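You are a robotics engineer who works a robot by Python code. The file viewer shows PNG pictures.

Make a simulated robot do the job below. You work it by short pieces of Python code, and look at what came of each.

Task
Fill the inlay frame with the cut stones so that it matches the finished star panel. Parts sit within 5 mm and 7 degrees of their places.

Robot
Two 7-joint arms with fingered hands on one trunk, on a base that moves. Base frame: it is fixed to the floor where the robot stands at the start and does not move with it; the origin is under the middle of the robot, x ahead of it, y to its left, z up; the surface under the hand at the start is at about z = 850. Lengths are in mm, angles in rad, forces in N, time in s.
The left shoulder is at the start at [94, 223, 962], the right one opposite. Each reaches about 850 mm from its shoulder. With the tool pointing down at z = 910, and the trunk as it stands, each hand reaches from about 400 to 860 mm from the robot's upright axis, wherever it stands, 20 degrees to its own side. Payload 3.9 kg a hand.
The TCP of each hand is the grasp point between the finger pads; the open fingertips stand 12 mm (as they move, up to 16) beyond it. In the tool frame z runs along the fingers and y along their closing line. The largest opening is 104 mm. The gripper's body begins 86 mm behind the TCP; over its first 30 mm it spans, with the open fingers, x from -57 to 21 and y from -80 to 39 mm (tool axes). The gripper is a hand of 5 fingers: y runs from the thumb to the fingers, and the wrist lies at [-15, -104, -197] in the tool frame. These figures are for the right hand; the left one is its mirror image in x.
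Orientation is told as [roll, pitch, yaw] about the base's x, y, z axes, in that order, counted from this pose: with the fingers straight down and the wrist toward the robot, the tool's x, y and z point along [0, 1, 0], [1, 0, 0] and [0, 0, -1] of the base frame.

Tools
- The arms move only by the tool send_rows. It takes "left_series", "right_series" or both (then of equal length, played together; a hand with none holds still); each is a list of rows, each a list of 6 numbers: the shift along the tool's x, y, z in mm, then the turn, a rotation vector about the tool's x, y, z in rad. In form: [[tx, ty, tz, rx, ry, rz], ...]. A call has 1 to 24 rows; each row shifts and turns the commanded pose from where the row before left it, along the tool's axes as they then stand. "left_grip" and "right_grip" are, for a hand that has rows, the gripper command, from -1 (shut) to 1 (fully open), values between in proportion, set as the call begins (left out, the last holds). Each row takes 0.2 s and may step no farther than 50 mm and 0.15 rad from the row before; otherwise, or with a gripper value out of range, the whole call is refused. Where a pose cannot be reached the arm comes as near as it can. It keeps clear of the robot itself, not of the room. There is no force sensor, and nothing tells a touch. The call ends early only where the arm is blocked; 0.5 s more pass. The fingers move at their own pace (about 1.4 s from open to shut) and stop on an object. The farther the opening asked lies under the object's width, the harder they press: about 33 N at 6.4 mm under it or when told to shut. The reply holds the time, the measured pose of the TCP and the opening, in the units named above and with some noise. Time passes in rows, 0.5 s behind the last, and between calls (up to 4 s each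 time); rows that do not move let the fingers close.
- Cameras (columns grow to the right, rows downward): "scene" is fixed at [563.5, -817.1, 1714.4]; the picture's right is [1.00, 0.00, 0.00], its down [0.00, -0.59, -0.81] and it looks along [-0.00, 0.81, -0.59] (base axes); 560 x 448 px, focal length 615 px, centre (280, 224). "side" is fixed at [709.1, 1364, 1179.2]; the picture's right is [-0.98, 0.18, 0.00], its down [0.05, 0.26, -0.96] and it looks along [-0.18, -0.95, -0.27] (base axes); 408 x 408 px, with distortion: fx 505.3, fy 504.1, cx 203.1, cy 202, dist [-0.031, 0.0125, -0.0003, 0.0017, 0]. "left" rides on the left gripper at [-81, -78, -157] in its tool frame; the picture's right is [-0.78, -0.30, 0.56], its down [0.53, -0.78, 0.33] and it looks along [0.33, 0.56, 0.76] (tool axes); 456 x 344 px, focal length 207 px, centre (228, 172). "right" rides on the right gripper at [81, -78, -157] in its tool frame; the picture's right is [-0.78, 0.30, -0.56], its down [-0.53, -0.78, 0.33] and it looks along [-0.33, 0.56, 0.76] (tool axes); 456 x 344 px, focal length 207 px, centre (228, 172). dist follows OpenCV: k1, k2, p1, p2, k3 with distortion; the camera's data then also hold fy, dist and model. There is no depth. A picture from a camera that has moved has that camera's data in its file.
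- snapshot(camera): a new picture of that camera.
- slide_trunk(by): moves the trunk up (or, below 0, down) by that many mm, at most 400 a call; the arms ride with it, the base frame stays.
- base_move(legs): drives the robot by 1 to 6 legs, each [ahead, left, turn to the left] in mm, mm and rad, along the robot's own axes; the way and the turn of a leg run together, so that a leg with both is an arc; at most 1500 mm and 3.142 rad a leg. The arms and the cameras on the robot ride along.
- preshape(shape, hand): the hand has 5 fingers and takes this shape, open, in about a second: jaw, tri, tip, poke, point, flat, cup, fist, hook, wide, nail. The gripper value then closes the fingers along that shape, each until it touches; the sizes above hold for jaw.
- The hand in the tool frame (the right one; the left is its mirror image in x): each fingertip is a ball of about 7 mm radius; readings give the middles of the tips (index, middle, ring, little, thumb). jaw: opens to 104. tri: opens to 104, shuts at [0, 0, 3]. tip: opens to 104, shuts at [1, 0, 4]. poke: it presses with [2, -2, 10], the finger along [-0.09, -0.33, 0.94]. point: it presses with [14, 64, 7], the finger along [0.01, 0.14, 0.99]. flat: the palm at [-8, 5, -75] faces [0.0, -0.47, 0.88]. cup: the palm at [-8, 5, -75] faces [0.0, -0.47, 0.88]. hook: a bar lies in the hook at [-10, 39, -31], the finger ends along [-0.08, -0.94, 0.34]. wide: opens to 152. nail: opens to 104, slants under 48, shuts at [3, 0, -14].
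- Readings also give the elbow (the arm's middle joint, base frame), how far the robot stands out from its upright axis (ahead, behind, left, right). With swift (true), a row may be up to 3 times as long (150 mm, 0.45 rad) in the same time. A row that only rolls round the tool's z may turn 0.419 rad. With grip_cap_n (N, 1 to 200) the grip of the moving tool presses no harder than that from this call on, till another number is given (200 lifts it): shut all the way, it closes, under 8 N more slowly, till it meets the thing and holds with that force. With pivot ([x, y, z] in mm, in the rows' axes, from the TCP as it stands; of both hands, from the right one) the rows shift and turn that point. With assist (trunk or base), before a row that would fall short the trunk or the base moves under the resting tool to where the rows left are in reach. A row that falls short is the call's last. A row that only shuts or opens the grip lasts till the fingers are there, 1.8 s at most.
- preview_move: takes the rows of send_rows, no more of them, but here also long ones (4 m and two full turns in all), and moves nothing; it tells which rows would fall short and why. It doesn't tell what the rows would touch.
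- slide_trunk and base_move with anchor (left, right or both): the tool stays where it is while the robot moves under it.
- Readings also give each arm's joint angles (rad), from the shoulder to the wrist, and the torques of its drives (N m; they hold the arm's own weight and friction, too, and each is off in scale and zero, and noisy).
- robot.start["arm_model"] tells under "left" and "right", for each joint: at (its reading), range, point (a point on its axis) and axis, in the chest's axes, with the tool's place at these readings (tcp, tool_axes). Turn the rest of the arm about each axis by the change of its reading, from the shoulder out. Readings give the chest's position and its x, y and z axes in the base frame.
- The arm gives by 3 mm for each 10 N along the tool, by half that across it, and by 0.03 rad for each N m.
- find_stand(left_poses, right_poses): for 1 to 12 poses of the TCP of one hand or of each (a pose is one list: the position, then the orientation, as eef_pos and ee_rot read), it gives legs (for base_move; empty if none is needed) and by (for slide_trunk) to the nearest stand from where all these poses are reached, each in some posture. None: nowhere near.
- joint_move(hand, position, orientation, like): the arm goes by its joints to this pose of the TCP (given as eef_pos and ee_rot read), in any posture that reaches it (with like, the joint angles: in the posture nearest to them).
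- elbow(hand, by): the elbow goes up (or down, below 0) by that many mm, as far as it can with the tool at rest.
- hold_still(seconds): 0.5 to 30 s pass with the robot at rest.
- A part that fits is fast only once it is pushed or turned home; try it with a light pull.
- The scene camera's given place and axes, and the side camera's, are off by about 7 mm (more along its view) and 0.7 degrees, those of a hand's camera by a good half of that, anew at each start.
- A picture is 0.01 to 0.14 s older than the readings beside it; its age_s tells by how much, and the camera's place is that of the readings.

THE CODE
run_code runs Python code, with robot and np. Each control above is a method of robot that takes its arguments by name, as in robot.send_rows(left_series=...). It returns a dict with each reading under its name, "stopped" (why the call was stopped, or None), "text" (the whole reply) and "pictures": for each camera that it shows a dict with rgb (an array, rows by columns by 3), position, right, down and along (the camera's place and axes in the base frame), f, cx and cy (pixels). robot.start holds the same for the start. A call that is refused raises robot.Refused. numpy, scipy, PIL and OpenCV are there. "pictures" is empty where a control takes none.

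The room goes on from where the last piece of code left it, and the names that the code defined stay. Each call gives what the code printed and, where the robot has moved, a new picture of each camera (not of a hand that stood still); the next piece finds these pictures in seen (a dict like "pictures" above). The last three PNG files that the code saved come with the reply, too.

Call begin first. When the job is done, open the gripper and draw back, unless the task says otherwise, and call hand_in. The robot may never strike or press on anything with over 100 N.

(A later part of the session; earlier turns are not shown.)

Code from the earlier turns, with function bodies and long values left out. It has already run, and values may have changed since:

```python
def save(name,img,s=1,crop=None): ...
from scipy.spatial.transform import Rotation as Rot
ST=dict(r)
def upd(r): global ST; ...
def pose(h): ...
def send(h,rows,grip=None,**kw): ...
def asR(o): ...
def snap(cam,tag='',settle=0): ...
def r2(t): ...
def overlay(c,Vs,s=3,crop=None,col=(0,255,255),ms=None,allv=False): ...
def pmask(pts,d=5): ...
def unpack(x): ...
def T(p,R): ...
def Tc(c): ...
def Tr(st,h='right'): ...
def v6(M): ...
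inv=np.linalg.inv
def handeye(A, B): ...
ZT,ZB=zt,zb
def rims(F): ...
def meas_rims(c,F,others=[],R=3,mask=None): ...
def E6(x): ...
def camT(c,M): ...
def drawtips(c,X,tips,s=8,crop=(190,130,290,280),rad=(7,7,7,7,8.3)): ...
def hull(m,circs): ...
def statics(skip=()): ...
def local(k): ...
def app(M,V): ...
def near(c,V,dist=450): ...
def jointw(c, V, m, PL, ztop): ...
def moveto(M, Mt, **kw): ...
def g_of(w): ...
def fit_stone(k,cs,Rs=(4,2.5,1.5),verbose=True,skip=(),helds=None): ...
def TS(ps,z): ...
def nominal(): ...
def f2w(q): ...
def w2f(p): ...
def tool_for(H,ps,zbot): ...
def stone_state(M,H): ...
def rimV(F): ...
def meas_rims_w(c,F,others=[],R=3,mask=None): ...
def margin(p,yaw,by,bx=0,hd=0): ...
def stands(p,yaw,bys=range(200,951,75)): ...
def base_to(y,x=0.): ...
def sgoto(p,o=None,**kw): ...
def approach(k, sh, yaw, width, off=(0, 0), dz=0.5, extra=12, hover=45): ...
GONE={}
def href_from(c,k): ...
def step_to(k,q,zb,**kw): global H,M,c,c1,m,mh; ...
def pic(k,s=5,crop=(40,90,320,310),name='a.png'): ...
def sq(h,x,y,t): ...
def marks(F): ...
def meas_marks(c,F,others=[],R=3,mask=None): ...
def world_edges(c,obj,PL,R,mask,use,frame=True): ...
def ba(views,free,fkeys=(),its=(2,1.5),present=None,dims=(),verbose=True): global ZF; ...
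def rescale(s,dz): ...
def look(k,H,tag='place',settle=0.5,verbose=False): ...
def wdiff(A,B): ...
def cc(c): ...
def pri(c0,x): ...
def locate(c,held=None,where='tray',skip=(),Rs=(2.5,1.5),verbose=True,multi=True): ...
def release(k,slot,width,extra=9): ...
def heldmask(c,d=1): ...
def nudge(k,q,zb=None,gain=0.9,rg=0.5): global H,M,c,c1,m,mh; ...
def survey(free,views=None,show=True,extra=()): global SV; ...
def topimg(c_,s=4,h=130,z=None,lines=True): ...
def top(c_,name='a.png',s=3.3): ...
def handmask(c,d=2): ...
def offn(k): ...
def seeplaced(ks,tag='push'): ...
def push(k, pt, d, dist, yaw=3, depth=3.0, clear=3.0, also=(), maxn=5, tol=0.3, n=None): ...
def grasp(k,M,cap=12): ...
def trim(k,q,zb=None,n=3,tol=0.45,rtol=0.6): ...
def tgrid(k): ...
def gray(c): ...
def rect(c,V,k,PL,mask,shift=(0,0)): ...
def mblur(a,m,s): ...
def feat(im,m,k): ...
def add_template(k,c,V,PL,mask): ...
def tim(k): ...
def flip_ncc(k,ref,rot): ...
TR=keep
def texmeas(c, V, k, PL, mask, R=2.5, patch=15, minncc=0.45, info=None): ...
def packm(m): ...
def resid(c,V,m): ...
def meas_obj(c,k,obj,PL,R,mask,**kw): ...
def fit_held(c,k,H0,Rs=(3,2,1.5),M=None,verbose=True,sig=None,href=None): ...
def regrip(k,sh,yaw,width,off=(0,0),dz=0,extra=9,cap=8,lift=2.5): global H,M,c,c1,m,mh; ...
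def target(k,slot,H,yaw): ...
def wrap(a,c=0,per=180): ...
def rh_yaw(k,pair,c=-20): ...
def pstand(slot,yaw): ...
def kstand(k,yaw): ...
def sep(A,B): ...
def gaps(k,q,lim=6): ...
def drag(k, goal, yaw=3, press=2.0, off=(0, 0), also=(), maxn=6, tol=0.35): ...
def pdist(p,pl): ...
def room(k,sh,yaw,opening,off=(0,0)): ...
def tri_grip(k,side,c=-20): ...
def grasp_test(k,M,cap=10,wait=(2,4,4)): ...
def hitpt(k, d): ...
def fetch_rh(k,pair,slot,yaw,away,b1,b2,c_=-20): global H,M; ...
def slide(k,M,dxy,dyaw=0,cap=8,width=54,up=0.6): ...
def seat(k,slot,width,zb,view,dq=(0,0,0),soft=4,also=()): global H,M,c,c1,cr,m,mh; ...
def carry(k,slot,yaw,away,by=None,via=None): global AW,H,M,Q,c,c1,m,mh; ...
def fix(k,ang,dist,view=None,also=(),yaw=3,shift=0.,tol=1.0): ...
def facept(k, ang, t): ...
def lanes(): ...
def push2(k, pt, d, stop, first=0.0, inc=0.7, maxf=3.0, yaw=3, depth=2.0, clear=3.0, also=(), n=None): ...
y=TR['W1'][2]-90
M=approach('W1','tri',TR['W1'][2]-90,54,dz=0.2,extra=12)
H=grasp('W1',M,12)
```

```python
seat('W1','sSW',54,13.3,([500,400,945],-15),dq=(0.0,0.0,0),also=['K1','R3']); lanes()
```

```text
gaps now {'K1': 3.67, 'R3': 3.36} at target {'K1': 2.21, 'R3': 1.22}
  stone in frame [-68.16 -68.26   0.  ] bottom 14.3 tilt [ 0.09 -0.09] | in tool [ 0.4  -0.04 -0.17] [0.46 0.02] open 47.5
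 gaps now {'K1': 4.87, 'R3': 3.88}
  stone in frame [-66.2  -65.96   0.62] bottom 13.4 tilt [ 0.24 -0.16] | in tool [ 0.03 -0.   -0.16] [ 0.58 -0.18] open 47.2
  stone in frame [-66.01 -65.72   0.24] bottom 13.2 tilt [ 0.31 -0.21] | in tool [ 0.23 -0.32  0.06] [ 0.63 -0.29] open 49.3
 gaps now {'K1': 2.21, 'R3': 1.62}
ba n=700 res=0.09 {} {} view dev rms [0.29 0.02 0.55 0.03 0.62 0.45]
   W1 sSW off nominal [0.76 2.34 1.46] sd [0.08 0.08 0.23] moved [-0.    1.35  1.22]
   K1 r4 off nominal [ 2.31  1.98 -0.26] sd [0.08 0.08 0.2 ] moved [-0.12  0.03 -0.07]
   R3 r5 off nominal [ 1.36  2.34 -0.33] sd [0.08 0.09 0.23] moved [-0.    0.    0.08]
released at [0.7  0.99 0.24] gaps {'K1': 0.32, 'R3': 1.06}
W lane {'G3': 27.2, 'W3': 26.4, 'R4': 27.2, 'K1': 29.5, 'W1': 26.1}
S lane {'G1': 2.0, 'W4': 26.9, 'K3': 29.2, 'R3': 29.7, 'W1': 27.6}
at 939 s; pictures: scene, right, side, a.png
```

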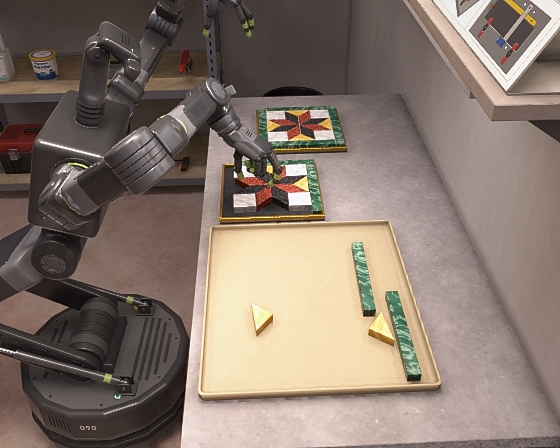

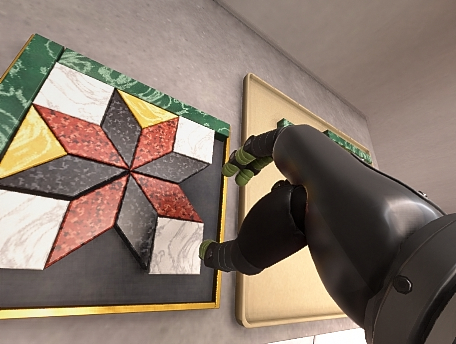

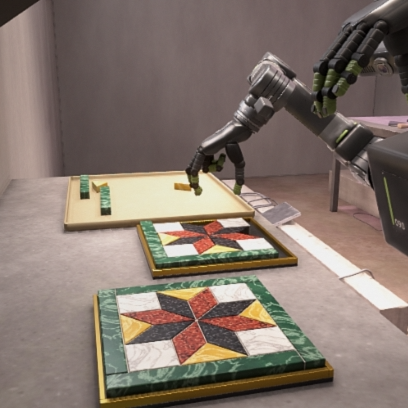

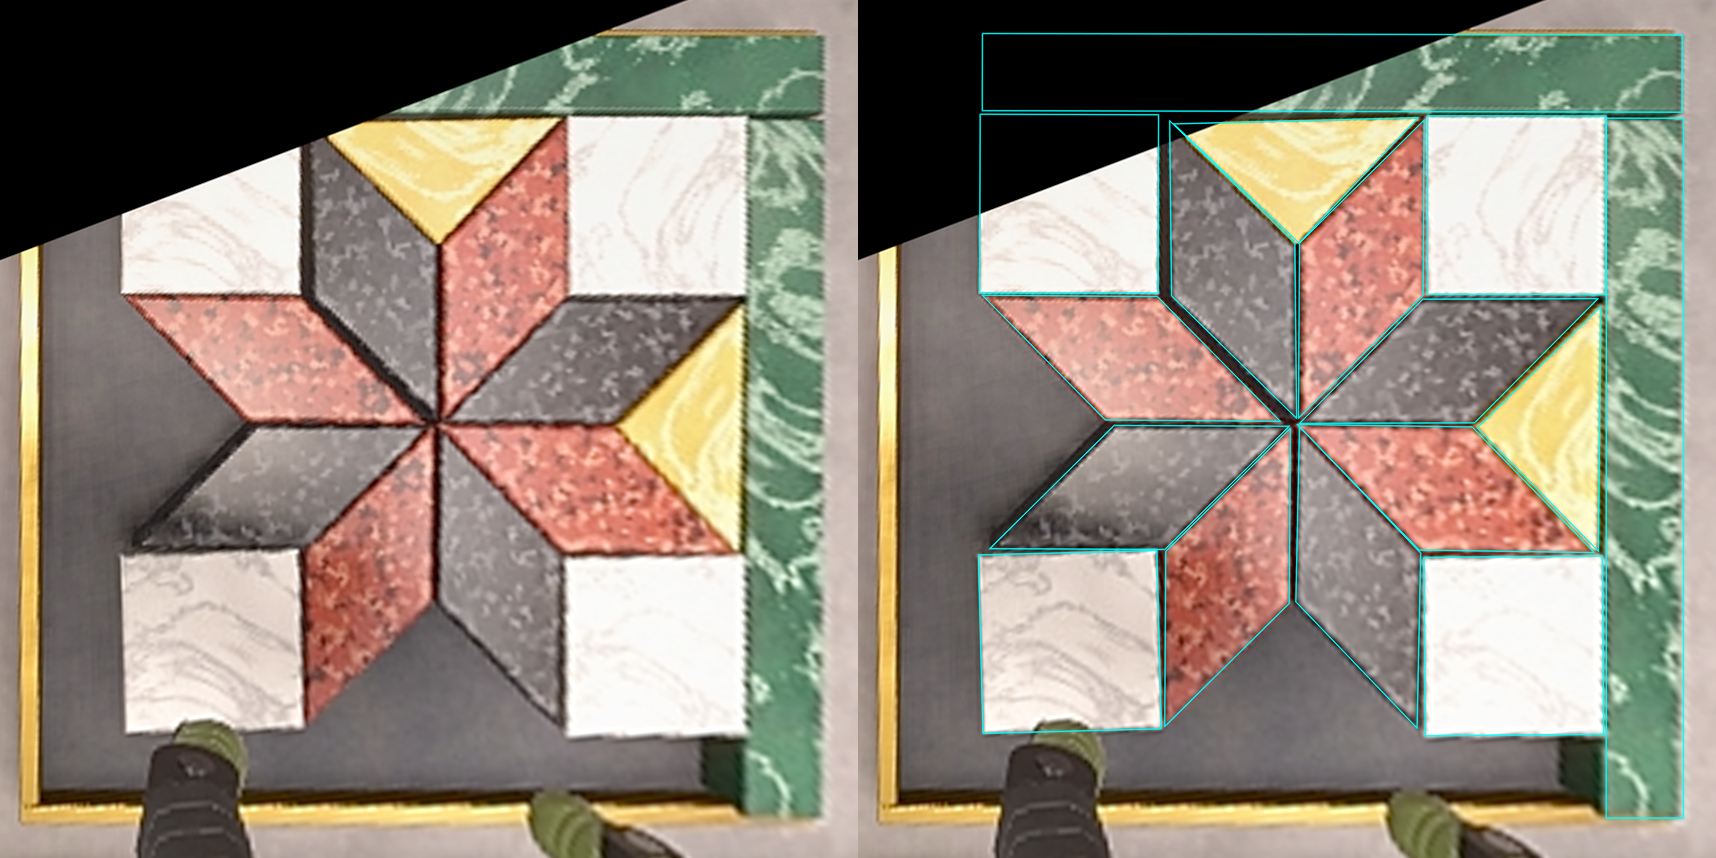

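```python
sgoto([540,320,960],0); base_to(365)
print(room('Y2','tri',TR['Y2'][2],42.5,(2.9,0)))
M=approach('Y2','tri',TR['Y2'][2],30.5,off=(2.9,0),dz=-0.2,extra=12)
```

```text
base [0.7, 363.3, -0.005]
{'thumb': ('G2', 220.6, 'self', 5.8, [492.0, 14.0]), 'nail': ('G2', 228.8, 'self', 14.0, [486.0, 13.0]), 'index': ('G2', 165.5, 'self', 3.8, [547.0, 33.0]), 'middle': ('G2', 163.4, 'self', 3.8, [550.0, 15.0])}
 located n=95 res=0.18 dev [-0.08 -0.25  0.26] [0.17 0.31 0.02] tool [522.06  20.11 917.14] [ 0.05 -0.02  9.59]
 located n=94 res=0.21 dev [-0.03  0.29 -0.17] [-0.12  0.14  0.27] tool [519.82  19.61 892.  ] [0.04 0.02 9.62]
 fit Y2 [518.28  18.61  10.41] moved [ 0.34 -0.14  0.76] n 42 res 0.14 sd [0.09 0.1  0.32]
  error in tool axes [ 0.97  0.19  0.73  0.4   0.85 -3.11]
  error in tool axes [-0.46  0.14  0.12  0.71  0.72 -3.75]
at 949 s; pictures: scene, right, left, side, a.png
```

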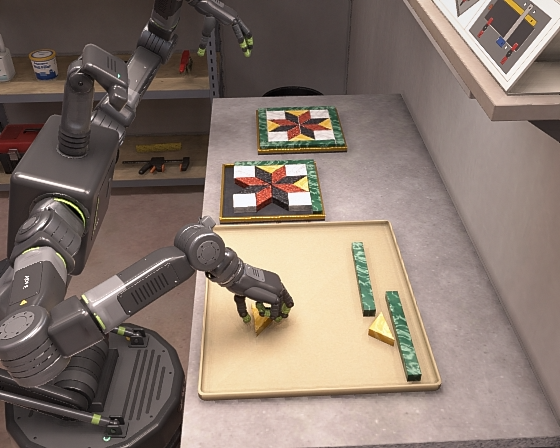

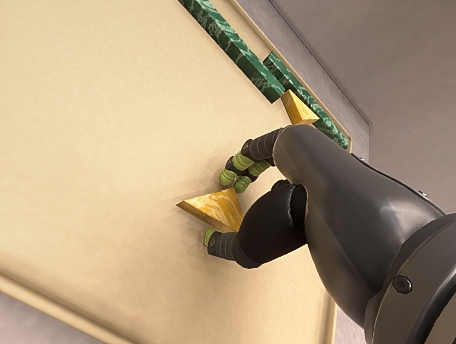

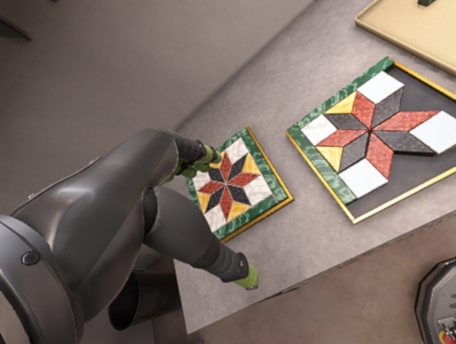

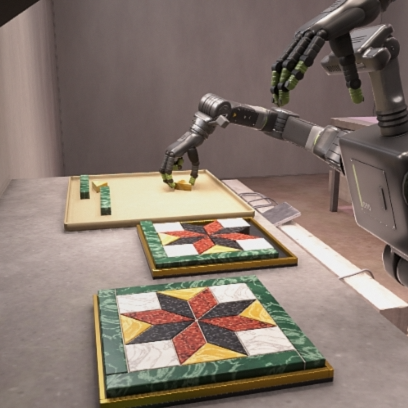

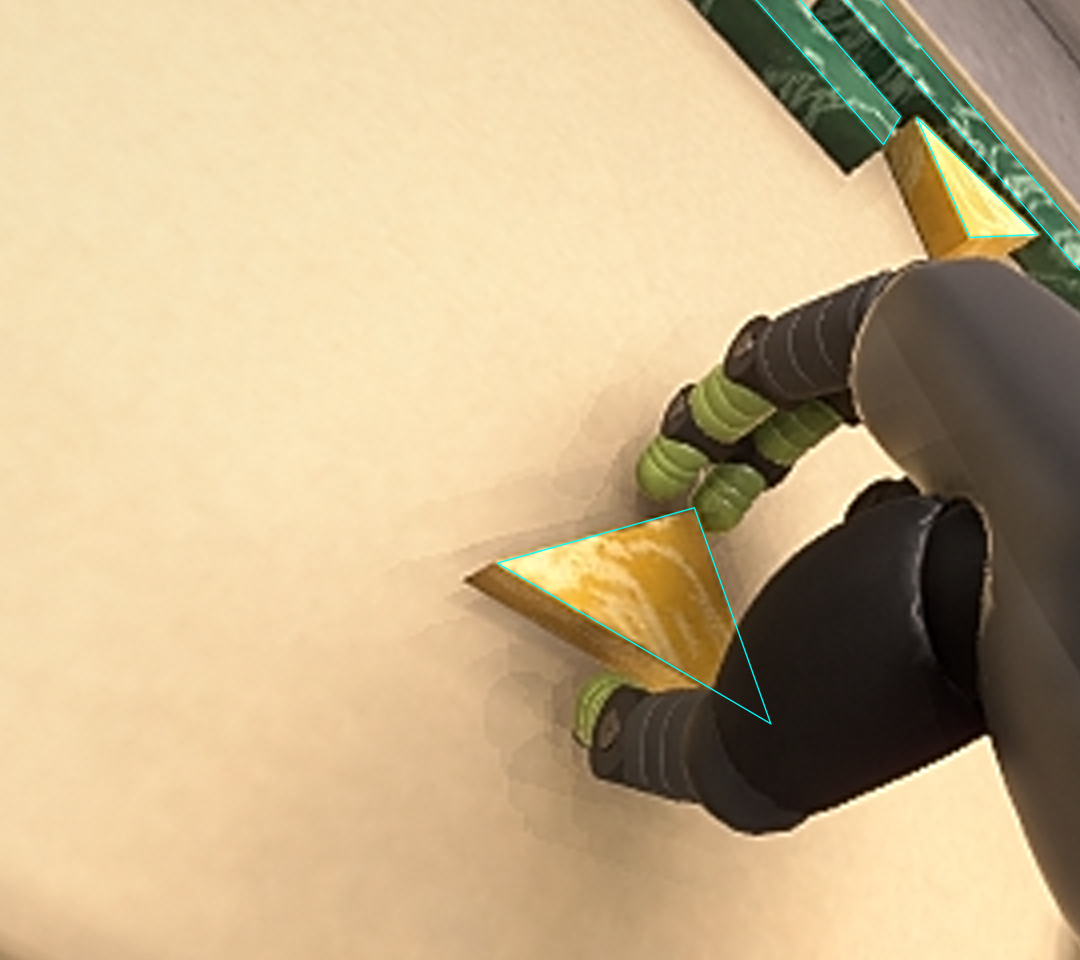

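```python
H=grasp_test('Y2',M,8,wait=(1,3))
```

```text
held n=25 tex=10 res=0.15 change since closing [  0.13  -0.5   -0.     0.01  -0.03 -15.12] top centre [ 0.56 -3.55 -0.32] tilt [-0.04 -0.04]
27.5 [[9.0, 18.8, 3.3], [-8.3, 20.1, 4.5], [-24.3, -6.7, -60.6], [-36.1, -7.8, -67.4], [-0.4, -22.1, 3.0]]
 held n=25 tex=10 res=0.10 change since closing [ -0.13  -0.06  -0.06   0.07 -10.96  -3.83] top centre [ 0.46 -3.61 -0.38] tilt [-0.04 -0.67]
   26.5 [[9.0, 18.8, 3.3], [-8.3, 20.1, 4.5], [-0.4, -22.1, 3.0]]
 held n=25 tex=10 res=0.14 change since closing [-0.12  0.05 -0.04  7.18 26.44  1.19] top centre [ 0.35 -3.47 -0.4 ] tilt [0.37 1.47]
   25.8 [[9.0, 18.8, 3.3], [-7.6, 19.3, 5.0], [-0.4, -22.1, 3.0]]
at 956 s; pictures: scene, right, side, b.png
```

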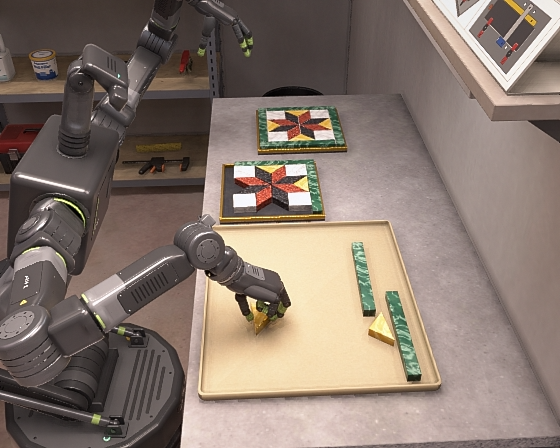

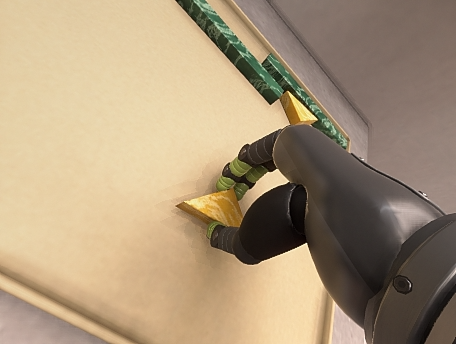

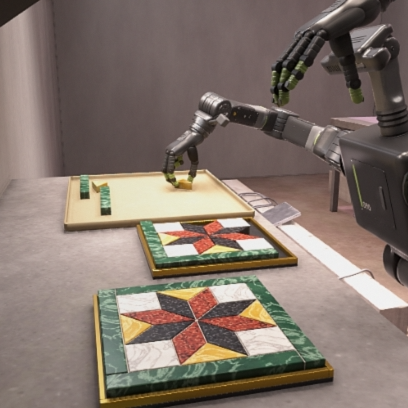

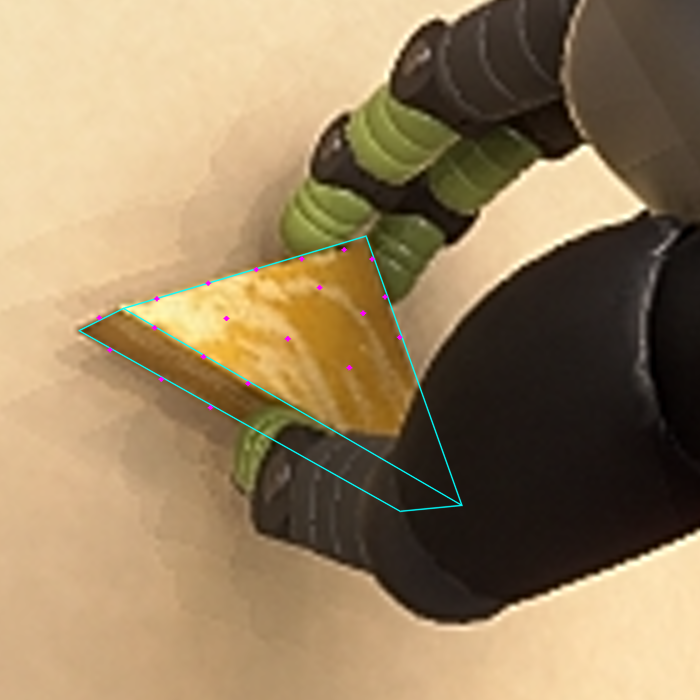

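```python
send('right',[[0,0,-4,0,0,0]]*5); GONE['Y2']=TR.pop('Y2')
c=snap('right','lift',0.5); H,m_=fit_held(c,'Y2',H)
assert ST['right_opening']>20
carry('Y2','tW',3,(-3.5,0.0),via=([500,200,920],5)); print(gaps('Y2',stone_state(M,H)[0]),ST['right_fingertips'])
```

```text
held n=24 tex=10 res=0.10 change since closing [-0.32  0.11 -0.07  0.11 33.19 16.37] top centre [ 0.17 -3.42 -0.41] tilt [-0.05  1.86]
 target [-79.96   1.1    0.  ] tool yaw 3.1
 held n=24 tex=10 res=0.08 change since closing [-0.54  0.22 -0.23  5.56 13.64  9.32] top centre [ 0.   -3.3  -0.58] tilt [0.27 0.74]
 located n=318 res=0.13 dev [-0.69  0.23 -0.58] [-0.03  0.02 -0.15] tool [450.33 474.67 903.58] [-1.83  0.06  2.85]
  stone in frame [-84.35   1.32   0.17] bottom 29.4 tilt [0.28 1.11] | in tool [ 0.   -3.3  -0.58] [0.27 0.74] open 26.3
  stone in frame [-84.54   0.24   0.19] bottom 23.3 tilt [0.3  0.51] | in tool [ 0.04 -3.29 -0.59] [0.26 0.44] open 26.3
{'W3': 5.64, 'R4': 5.09, 'K1': 4.12, 'W1': 3.05} [[9.0, 18.8, 3.3], [-8.1, 19.6, 4.1], [-24.6, -4.0, -65.9], [-37.3, -4.8, -69.8], [-0.4, -22.1, 3.0]]
at 967 s; pictures: scene, right, side, b.png
```

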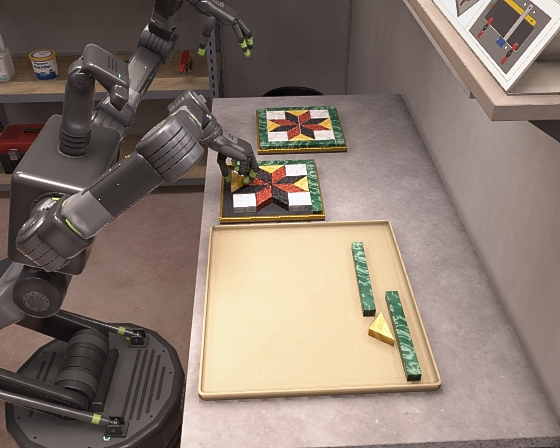

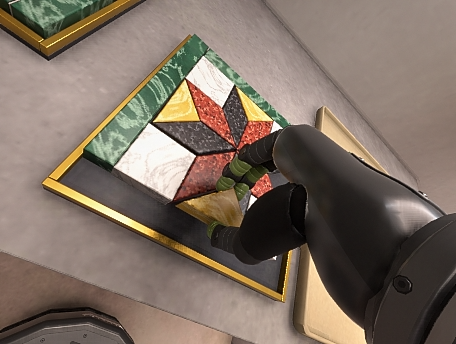

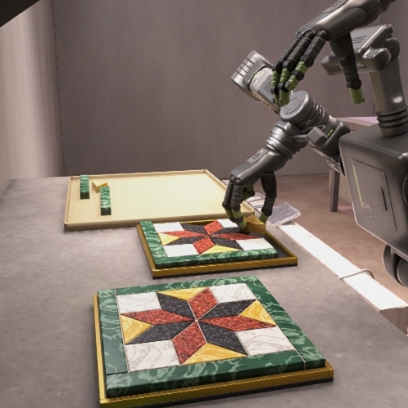

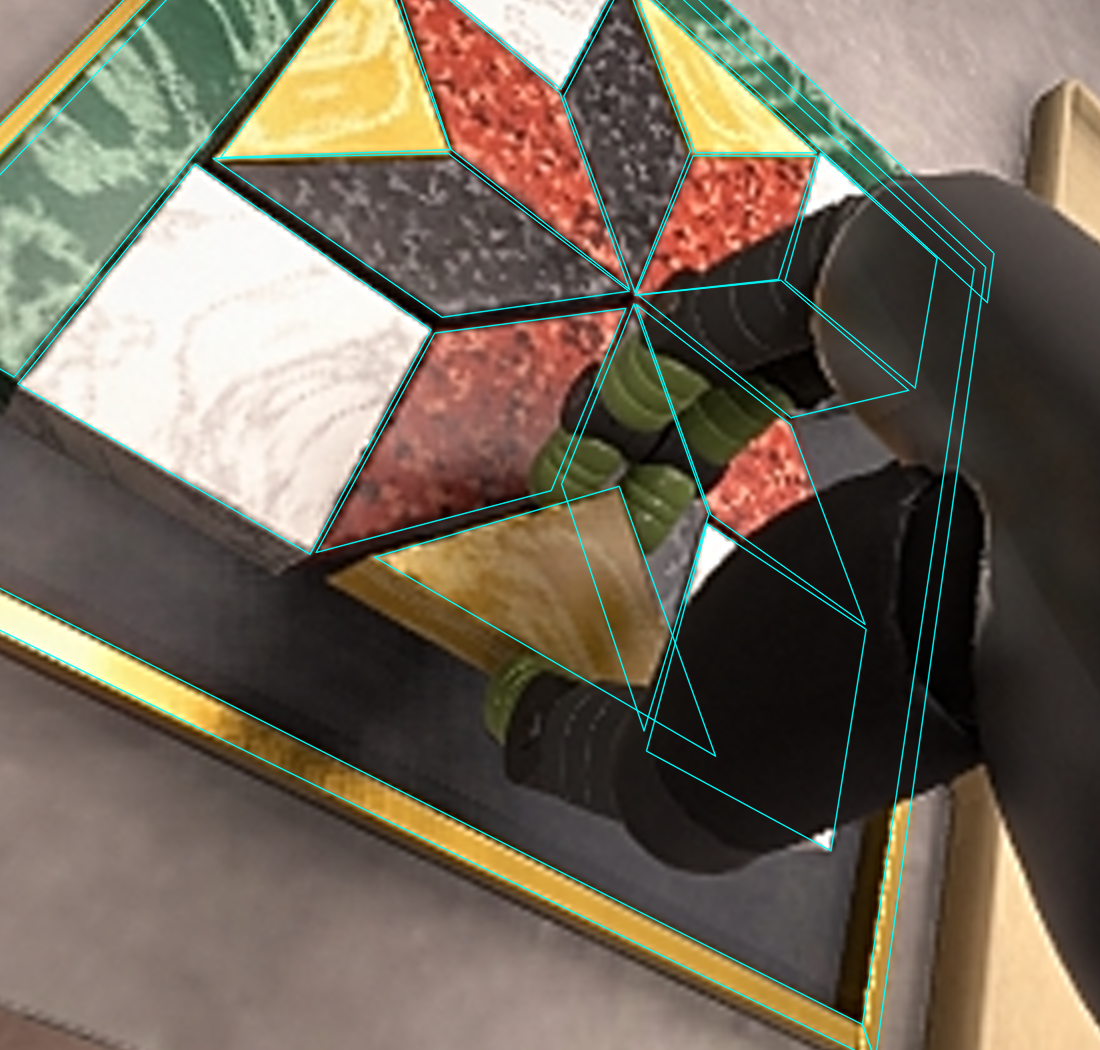

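```python
seat('Y2','tW',30.5,13.9,([520,420,945],0),dq=(-1.0,0.1,0),also=['K1','R4']); lanes()
```

```text
gaps now {'W3': 5.64, 'R4': 5.09, 'K1': 4.12, 'W1': 3.05} at target {'W3': 3.25, 'R4': 1.93, 'K1': 2.37, 'W1': 2.19}
  stone in frame [-83.09   1.36   0.25] bottom 14.3 tilt [-0.13 -0.05] | in tool [ 0.05 -3.26 -0.6 ] [0.26 0.49] open 26.3
 gaps now {'W3': 3.85, 'R4': 3.25, 'K1': 3.85, 'W1': 2.77}
  stone in frame [-81.53   1.31  -0.26] bottom 13.8 tilt [-0.11  0.05] | in tool [ 0.07 -3.26 -0.6 ] [0.26 0.52] open 26.3
  stone in frame [-81.98   1.99  -0.04] bottom 13.4 tilt [-0.22  1.06] | in tool [ 0.74 -3.69 -0.21] [ 0.19 -0.49] open 26.4
  stone in frame [-80.73   1.31  -0.08] bottom 13.5 tilt [-0.12  0.27] | in tool [ 0.74 -3.71 -0.2 ] [ 0.2  -0.64] open 26.4
 gaps now {'W3': 3.13, 'R4': 1.71, 'K1': 2.33, 'W1': 2.31}
ba n=757 res=0.09 {} {} view dev rms [0.67 0.1  0.53 0.57 0.82 0.43]
   Y2 tW off nominal [1.94 1.32 0.1 ] sd [0.08 0.12 0.33] moved [1.5  0.09 0.19]
   K1 r4 off nominal [ 2.43  1.93 -0.1 ] sd [0.09 0.09 0.29] moved [ 0.13 -0.04  0.16]
   R4 r3 off nominal [-0.01  2.27 -0.42] sd [0.08 0.08 0.23] moved [ 0.14  0.22 -0.  ]
released at [ 0.43  1.31 -0.08] gaps {'W3': 3.15, 'R4': 0.84, 'K1': 1.41, 'W1': 2.24}
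W lane {'G3': 27.2, 'W3': 26.4, 'R4': 27.4, 'K1': 29.7, 'W1': 26.1, 'Y2': 28.1}
S lane {'G1': 2.0, 'W4': 26.9, 'K3': 29.2, 'R3': 29.7, 'W1': 27.6}
at 977 s; pictures: scene, right, side, a.png
```

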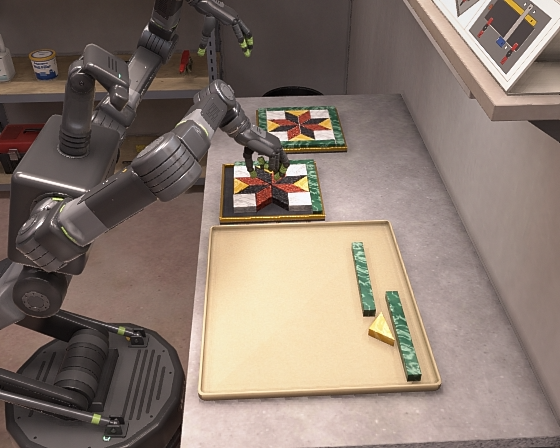

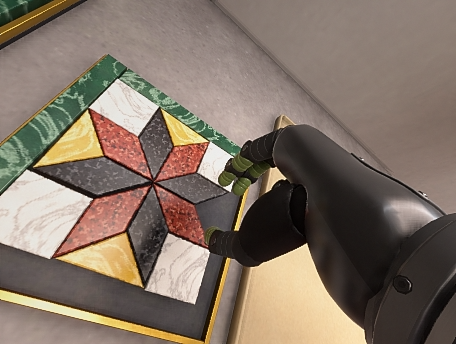

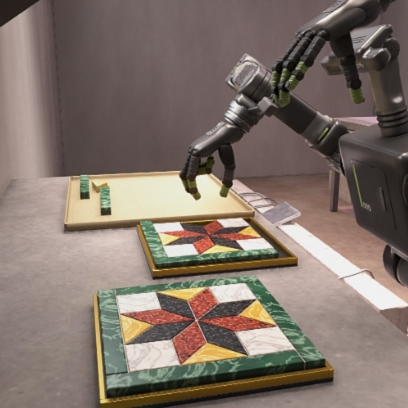

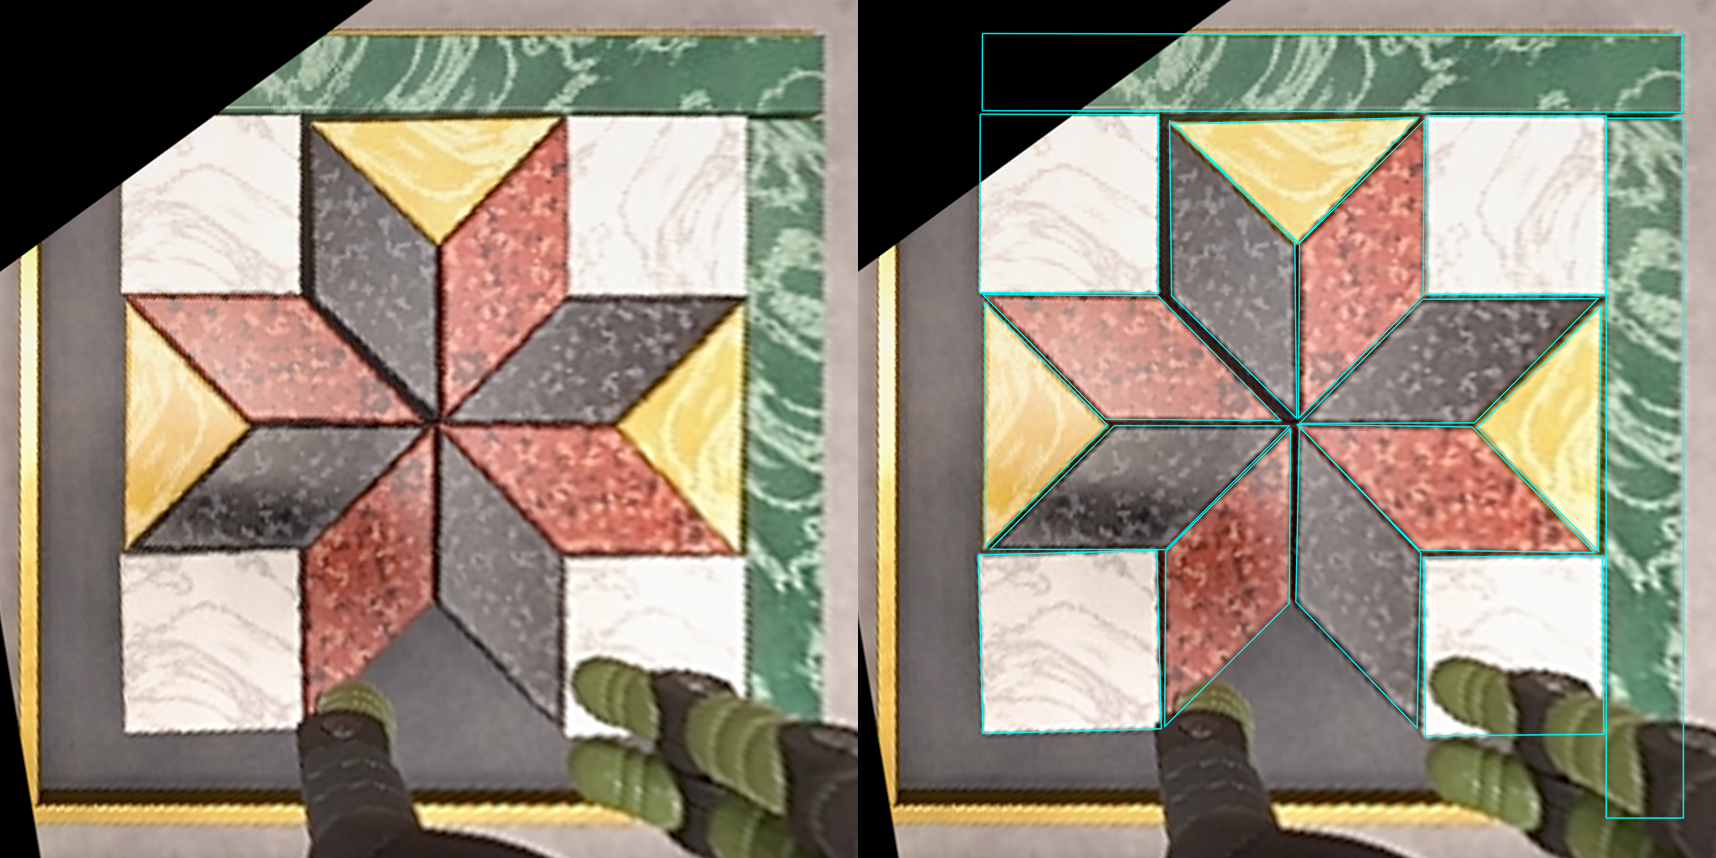

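```python
pt,n=facept('W1',0,0.28); print(pt,n)
push2('W1',pt,n,lambda e:e[0]>1.25 or e[2]<0.5,first=0.5,inc=0.6,maxf=2.0,n=n)
pt,n=facept('W3',0,0.5); print(pt,n)
push2('W3',pt,n,lambda e:e[0]>1.1,first=0.5,inc=0.6,maxf=2.0,n=n)
survey(['W3','W1','R3','R4'],[([520,470,945],0),([520,410,945],0)]); lanes()
```

```text
[-93.27 -53.17] [1.   0.03]
   {'W1': array([0.94, 2.31, 1.36])}
   {'W1': array([0.92, 2.16, 1.45])}
   finger error [ 0.35 -1.24  1.24]
   {'W1': array([0.94, 2.13, 1.34])}
   finger -0.90
   {'W1': array([1.36, 2.48, 0.82])}
   finger 0.01
[-93.22  68.52] [ 1. -0.]
   {'W3': array([ 0.92,  1.43, -0.13])}
   {'W3': array([ 1.11,  1.61, -0.34])}
   finger error [-0.23  0.18 -0.63]
   {'W3': array([ 1.08,  1.61, -0.31])}
   finger -0.47
   {'W3': array([ 1.13,  1.56, -0.42])}
   finger 0.37
ba n=1021 res=0.09 {} {} view dev rms [0.14 0.56 0.66 0.55 1.11 0.68]
   W3 sNW off nominal [ 0.57  1.78 -0.28] sd [0.06 0.06 0.16] moved [-0.57  0.2   0.14]
   W1 sSW off nominal [1.22 2.52 1.  ] sd [0.08 0.08 0.21] moved [-0.13  0.03  0.18]
   R3 r5 off nominal [ 1.44  2.29 -0.4 ] sd [0.1  0.1  0.29] moved [ 0.08 -0.05 -0.06]
   R4 r3 off nominal [-0.02  2.28 -0.44] sd [0.08 0.08 0.22] moved [-0.01  0.01 -0.02]
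W lane {'G3': 27.2, 'W3': 26.4, 'R4': 27.4, 'K1': 29.7, 'W1': 26.7, 'Y2': 28.1}
S lane {'G1': 2.0, 'W4': 26.9, 'K3': 29.2, 'R3': 29.7, 'W1': 28.0}
at 1001 s; pictures: scene, right, side, a.png
```

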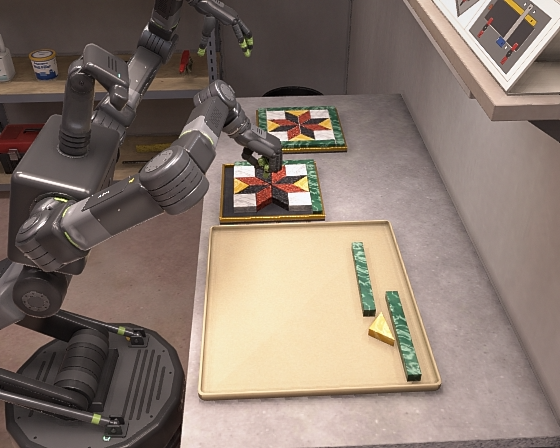

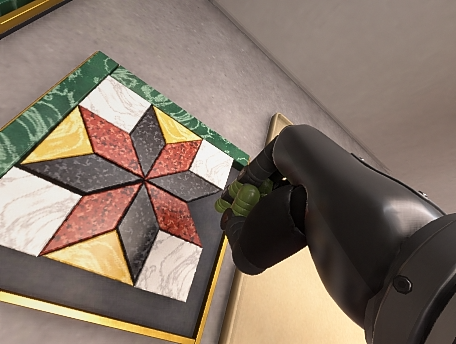

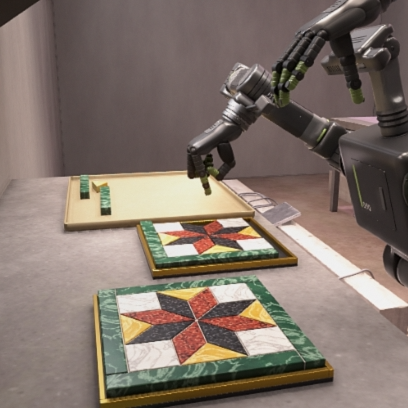

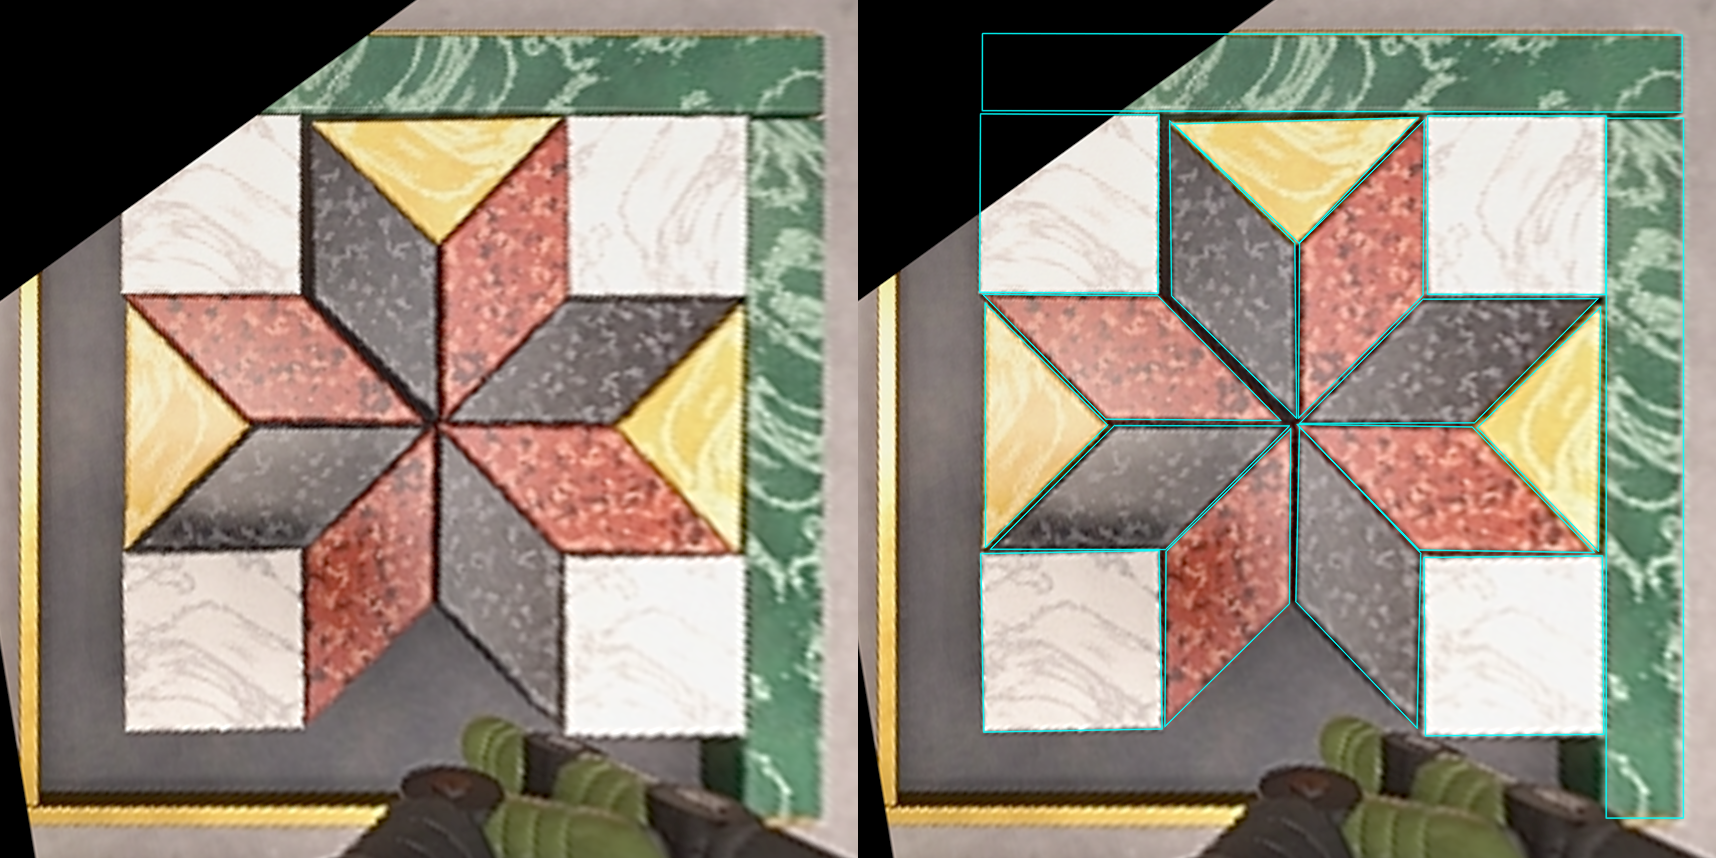

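```python
pt,n=facept('W3',0,0.55)
push2('W3',pt,n,lambda e:e[0]>1.6,first=1.3,inc=0.6,maxf=1.6,n=n)
survey(['W3','R4'],[([520,470,945],0)]); lanes()
for o in [0,-20,-40,-50,-60,-70]:
    # stone axis of G4 points south (272.7): off +x = toward south
    print('G4',o,room('G4','tri',TR['G4'][2]-270,33,(-o,0)))
for o in [30,50,60]: print('G4 N',o,room('G4','tri',TR['G4'][2]-270,33,(-o,0)))
print('G2',room('G2','tri',TR['G2'][2]-90,35))
print(kstand('G4',3)); print(kstand('G2',1)); print(pstand('gW',3)); print(pstand('gS',-87))
```

```text
{'W3': array([ 1.04,  1.56, -0.26])}
   {'W3': array([ 1.07,  1.49, -0.32])}
   finger error [-0.19 -0.31 -0.03]
   {'W3': array([ 1.07,  1.47, -0.3 ])}
   finger -0.26
   {'W3': array([ 1.4 ,  1.62, -0.25])}
   finger 0.95
   {'W3': array([ 2.02,  1.47, -0.29])}
   finger 1.66
ba n=585 res=0.09 {} {} view dev rms [0.47 0.07 0.45 0.47 0.23 1.1 ]
   W3 sNW off nominal [ 1.63  1.78 -0.44] sd [0.08 0.08 0.21] moved [-0.41  0.29 -0.15]
   R4 r3 off nominal [-0.02  2.26 -0.4 ] sd [0.12 0.12 0.34] moved [ 0.   -0.02  0.04]
W lane {'G3': 27.2, 'W3': 27.4, 'R4': 27.4, 'K1': 29.7, 'W1': 26.7, 'Y2': 28.1}
S lane {'G1': 2.0, 'W4': 26.9, 'K3': 29.2, 'R3': 29.7, 'W1': 28.0}
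G4 0 {'thumb': ('Y4', -9.7, 'self', 4.6, [761.0, -21.0]), 'nail': ('Y4', -12.8, 'self', 12.8, [756.0, -21.0]), 'index': ('Y4', 40.7, 'self', 4.5, [809.0, -9.0]), 'middle': ('Y4', 37.9, 'self', 4.5, [810.0, -28.0])}
G4 -20 {'thumb': ('Y4', -9.0, 'self', 4.6, [762.0, -41.0]), 'nail': ('Y4', -3.2, 'self', 12.8, [756.0, -41.0]), 'index': ('Y4', 37.7, 'self', 4.5, [810.0, -29.0]), 'middle': ('Y4', 36.5, 'self', 4.5, [811.0, -48.0])}
G4 -40 {'thumb': ('Y4', 8.0, 'self', 4.6, [763.0, -61.0]), 'nail': ('Y4', 13.0, 'self', 12.8, [757.0, -61.0]), 'index': ('Y4', 36.6, 'self', 4.5, [811.0, -49.0]), 'middle': ('Y4', 42.9, 'self', 4.5, [812.0, -68.0])}
G4 -50 {'thumb': ('Y4', 17.7, 'self', 4.6, [764.0, -71.0]), 'nail': ('Y4', 21.8, 'self', 12.8, [758.0, -71.0]), 'index': ('Y4', 39.2, 'self', 4.5, [811.0, -59.0]), 'middle': ('Y4', 48.5, 'self', 4.5, [812.0, -78.0])}
G4 -60 {'thumb': ('Y4', 27.6, 'self', 4.6, [764.0, -81.0]), 'nail': ('Y4', 31.3, 'self', 12.8, [758.0, -81.0]), 'index': ('Y4', 43.6, 'self', 4.5, [812.0, -69.0]), 'middle': ('Y4', 55.3, 'self', 4.5, [813.0, -88.0])}
G4 -70 {'thumb': ('Y4', 37.5, 'self', 4.6, [765.0, -91.0]), 'nail': ('Y4', 41.0, 'self', 12.8, [759.0, -91.0]), 'index': ('Y4', 49.4, 'self', 4.5, [812.0, -79.0]), 'middle': ('Y4', 62.8, 'self', 4.5, [813.0, -98.0])}
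G4 N 30 {'thumb': ('Y4', -5.2, 'self', 4.6, [760.0, 9.0]), 'nail': ('Y4', -8.3, 'self', 12.8, [754.0, 9.0]), 'index': ('Y4', 45.2, 'self', 4.5, [808.0, 21.0]), 'middle': ('Y4', 42.4, 'self', 4.5, [808.0, 2.0])}
G4 N 50 {'thumb': ('Y4', -2.2, 'self', 4.6, [759.0, 29.0]), 'nail': ('Y4', -4.9, 'self', 12.8, [753.0, 29.0]), 'index': ('Y4', 48.2, 'self', 4.5, [807.0, 41.0]), 'middle': ('Y4', 45.4, 'self', 4.5, [808.0, 22.0])}
G4 N 60 {'thumb': ('Y4', 4.1, 'self', 4.6, [758.0, 39.0]), 'nail': ('G2', 3.4, 'self', 12.8, [753.0, 39.0]), 'index': ('Y4', 50.9, 'self', 4.5, [806.0, 51.0]), 'middle': ('Y4', 46.9, 'self', 4.5, [807.0, 32.0])}
G2 {'thumb': ('G4', 75.9, 'self', 5.6, [704.0, 139.0]), 'nail': ('G4', 82.9, 'self', 13.8, [698.0, 139.0]), 'index': ('G4', 58.1, 'self', 5.5, [754.0, 149.0]), 'middle': ('G4', 40.1, 'self', 5.5, [754.0, 131.0])}
{0: -0.07, 75: 0.22, 150: 0.31, 225: 0.17, 300: -0.05, 375: -0.23, 450: -0.31, 525: -0.39, 600: -0.47, 675: -0.59}
{0: -0.08, 75: 0.24, 150: 0.51, 225: 0.67, 300: 0.63, 375: 0.48, 450: 0.3, 525: 0.07, 600: -0.19, 675: -0.3}
{375: 0.4, 450: 0.42, 525: 0.25, 600: 0.13, 675: 0.08, 750: 0.1, 825: 0.2}
{375: 0.16, 450: 0.21, 525: 0.24, 600: 0.25, 675: 0.19, 750: 0.18, 825: 0.16}
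at 1014 s; pictures: scene, right, side, a.png
```

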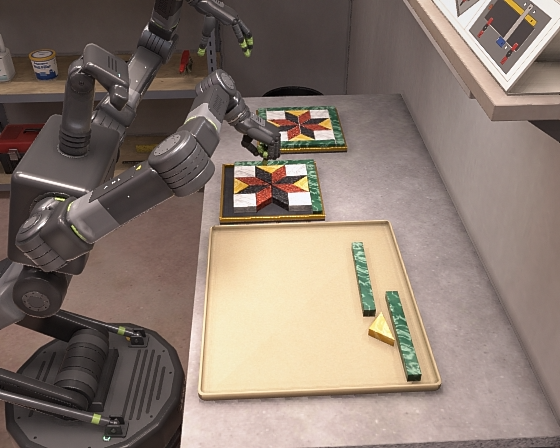

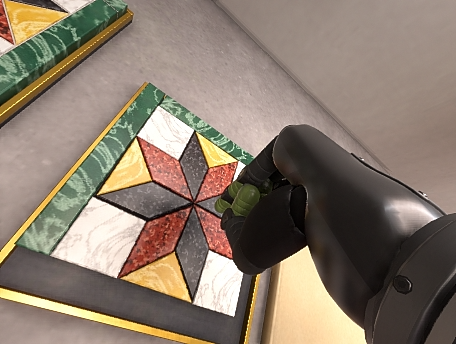

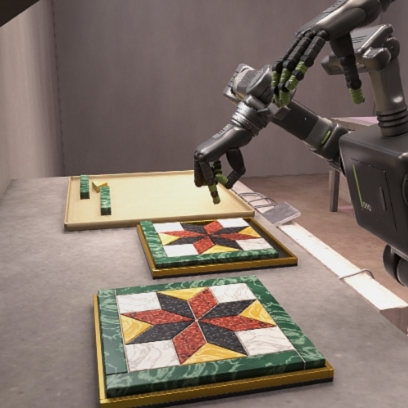

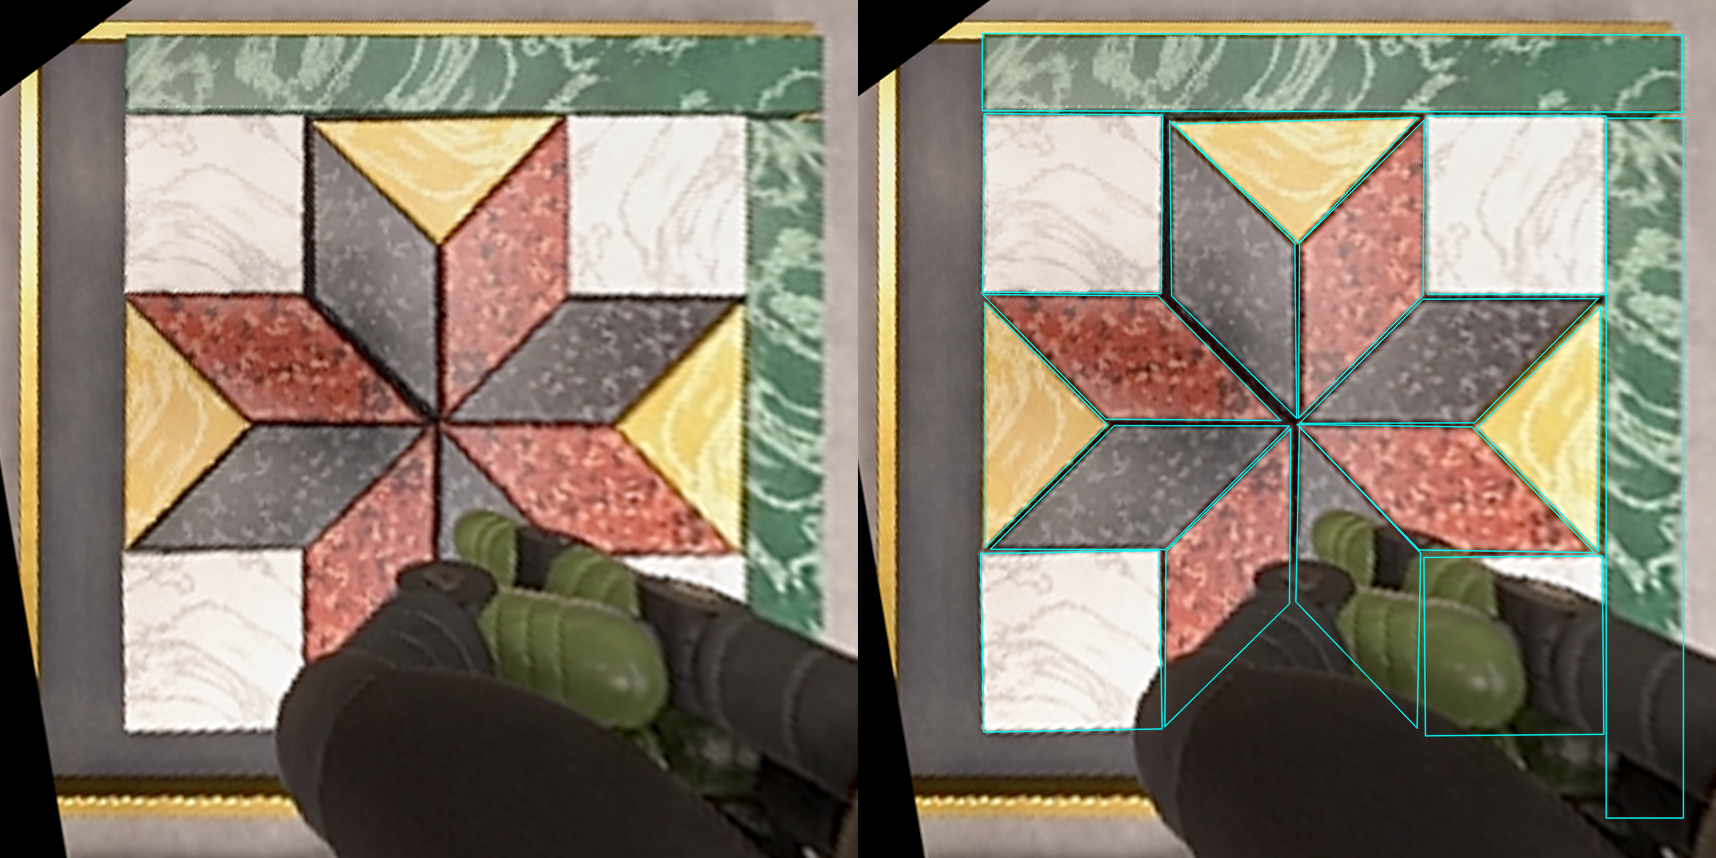

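```python
def approach2(k,sh,yaw,width,off=(0,0),dz=0.5,extra=12,hover=45,pitch=0.):
    if ST['right_shape']!=sh: upd(robot.preshape(shape=sh,hand='right'))
    Rx=Rot.from_euler('x',pitch,degrees=True).as_matrix(); t0=TR[k][2]
    def tgt():
        R=asR(yaw+TR[k][2]-t0); p=np.r_[TR[k][:2]+r2(TR[k][2])@np.array(off,float),ZT+dz]
        return T(p+R@[0,0,3.4]-R@Rx@[0,0,3.4],R@Rx)
    Mt=tgt(); pp,RR=pose('right')
    sgoto(Mt[:3,3]+[0,0,max(hover,min(pp[2]-ZT,80))],Mt[:3,:3],grip=g_of(width+extra)); sgoto(Mt[:3,3]+[0,0,hover],Mt[:3,:3],step=15)
    c0=snap('right','hover',0.5); c1,M,m=locate(c0,skip=())
    Mh=Mt.copy(); Mh[2,3]+=16; moveto(M,Mh); ca=snap('right','pre',0.5); c1,M,m=locate(ca)
    fit_stone(k,[c0,ca],Rs=(2.5,1.5)); Mt=tgt()
    for i in range(3):
        moveto(M,Mt,step=5); c=snap('right','pre',0.5); c1,M,m=locate(c,verbose=False); e=v6(inv(Mt)@M); print('  error in tool axes',e)
        if np.abs(e[:3]).max()<0.6 and np.abs(e[3:]).max()<12: break
    save('a.png',overlay(c1,statics().values(),3,crop=(0,0,400,320)))
    return M
sgoto([600,250,960],0)
M=approach2('G2','tri',TR['G2'][2]-90,23.5,dz=-0.6,extra=13,pitch=-3)
```

```text
 located n=61 res=0.10 dev [ 1.02  0.31 -0.34] [ 0.13 -0.19  0.14] tool [731.1  141.09 920.05] [ 0.25 -2.68  1.25]
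 located n=53 res=0.09 dev [ 1.2   0.44 -0.19] [ 0.1  -0.04  0.07] tool [728.76 140.63 889.6 ] [ 0.22 -3.23  0.76]
 fit G2 [729.47 139.4   91.19] moved [-0.01  0.01  0.02] n 92 res 0.10 sd [0.07 0.05 0.06]
  error in tool axes [-0.46 -0.12  0.05 -2.65 -5.61 -1.74]
at 1023 s; pictures: scene, right, side, a.png
```

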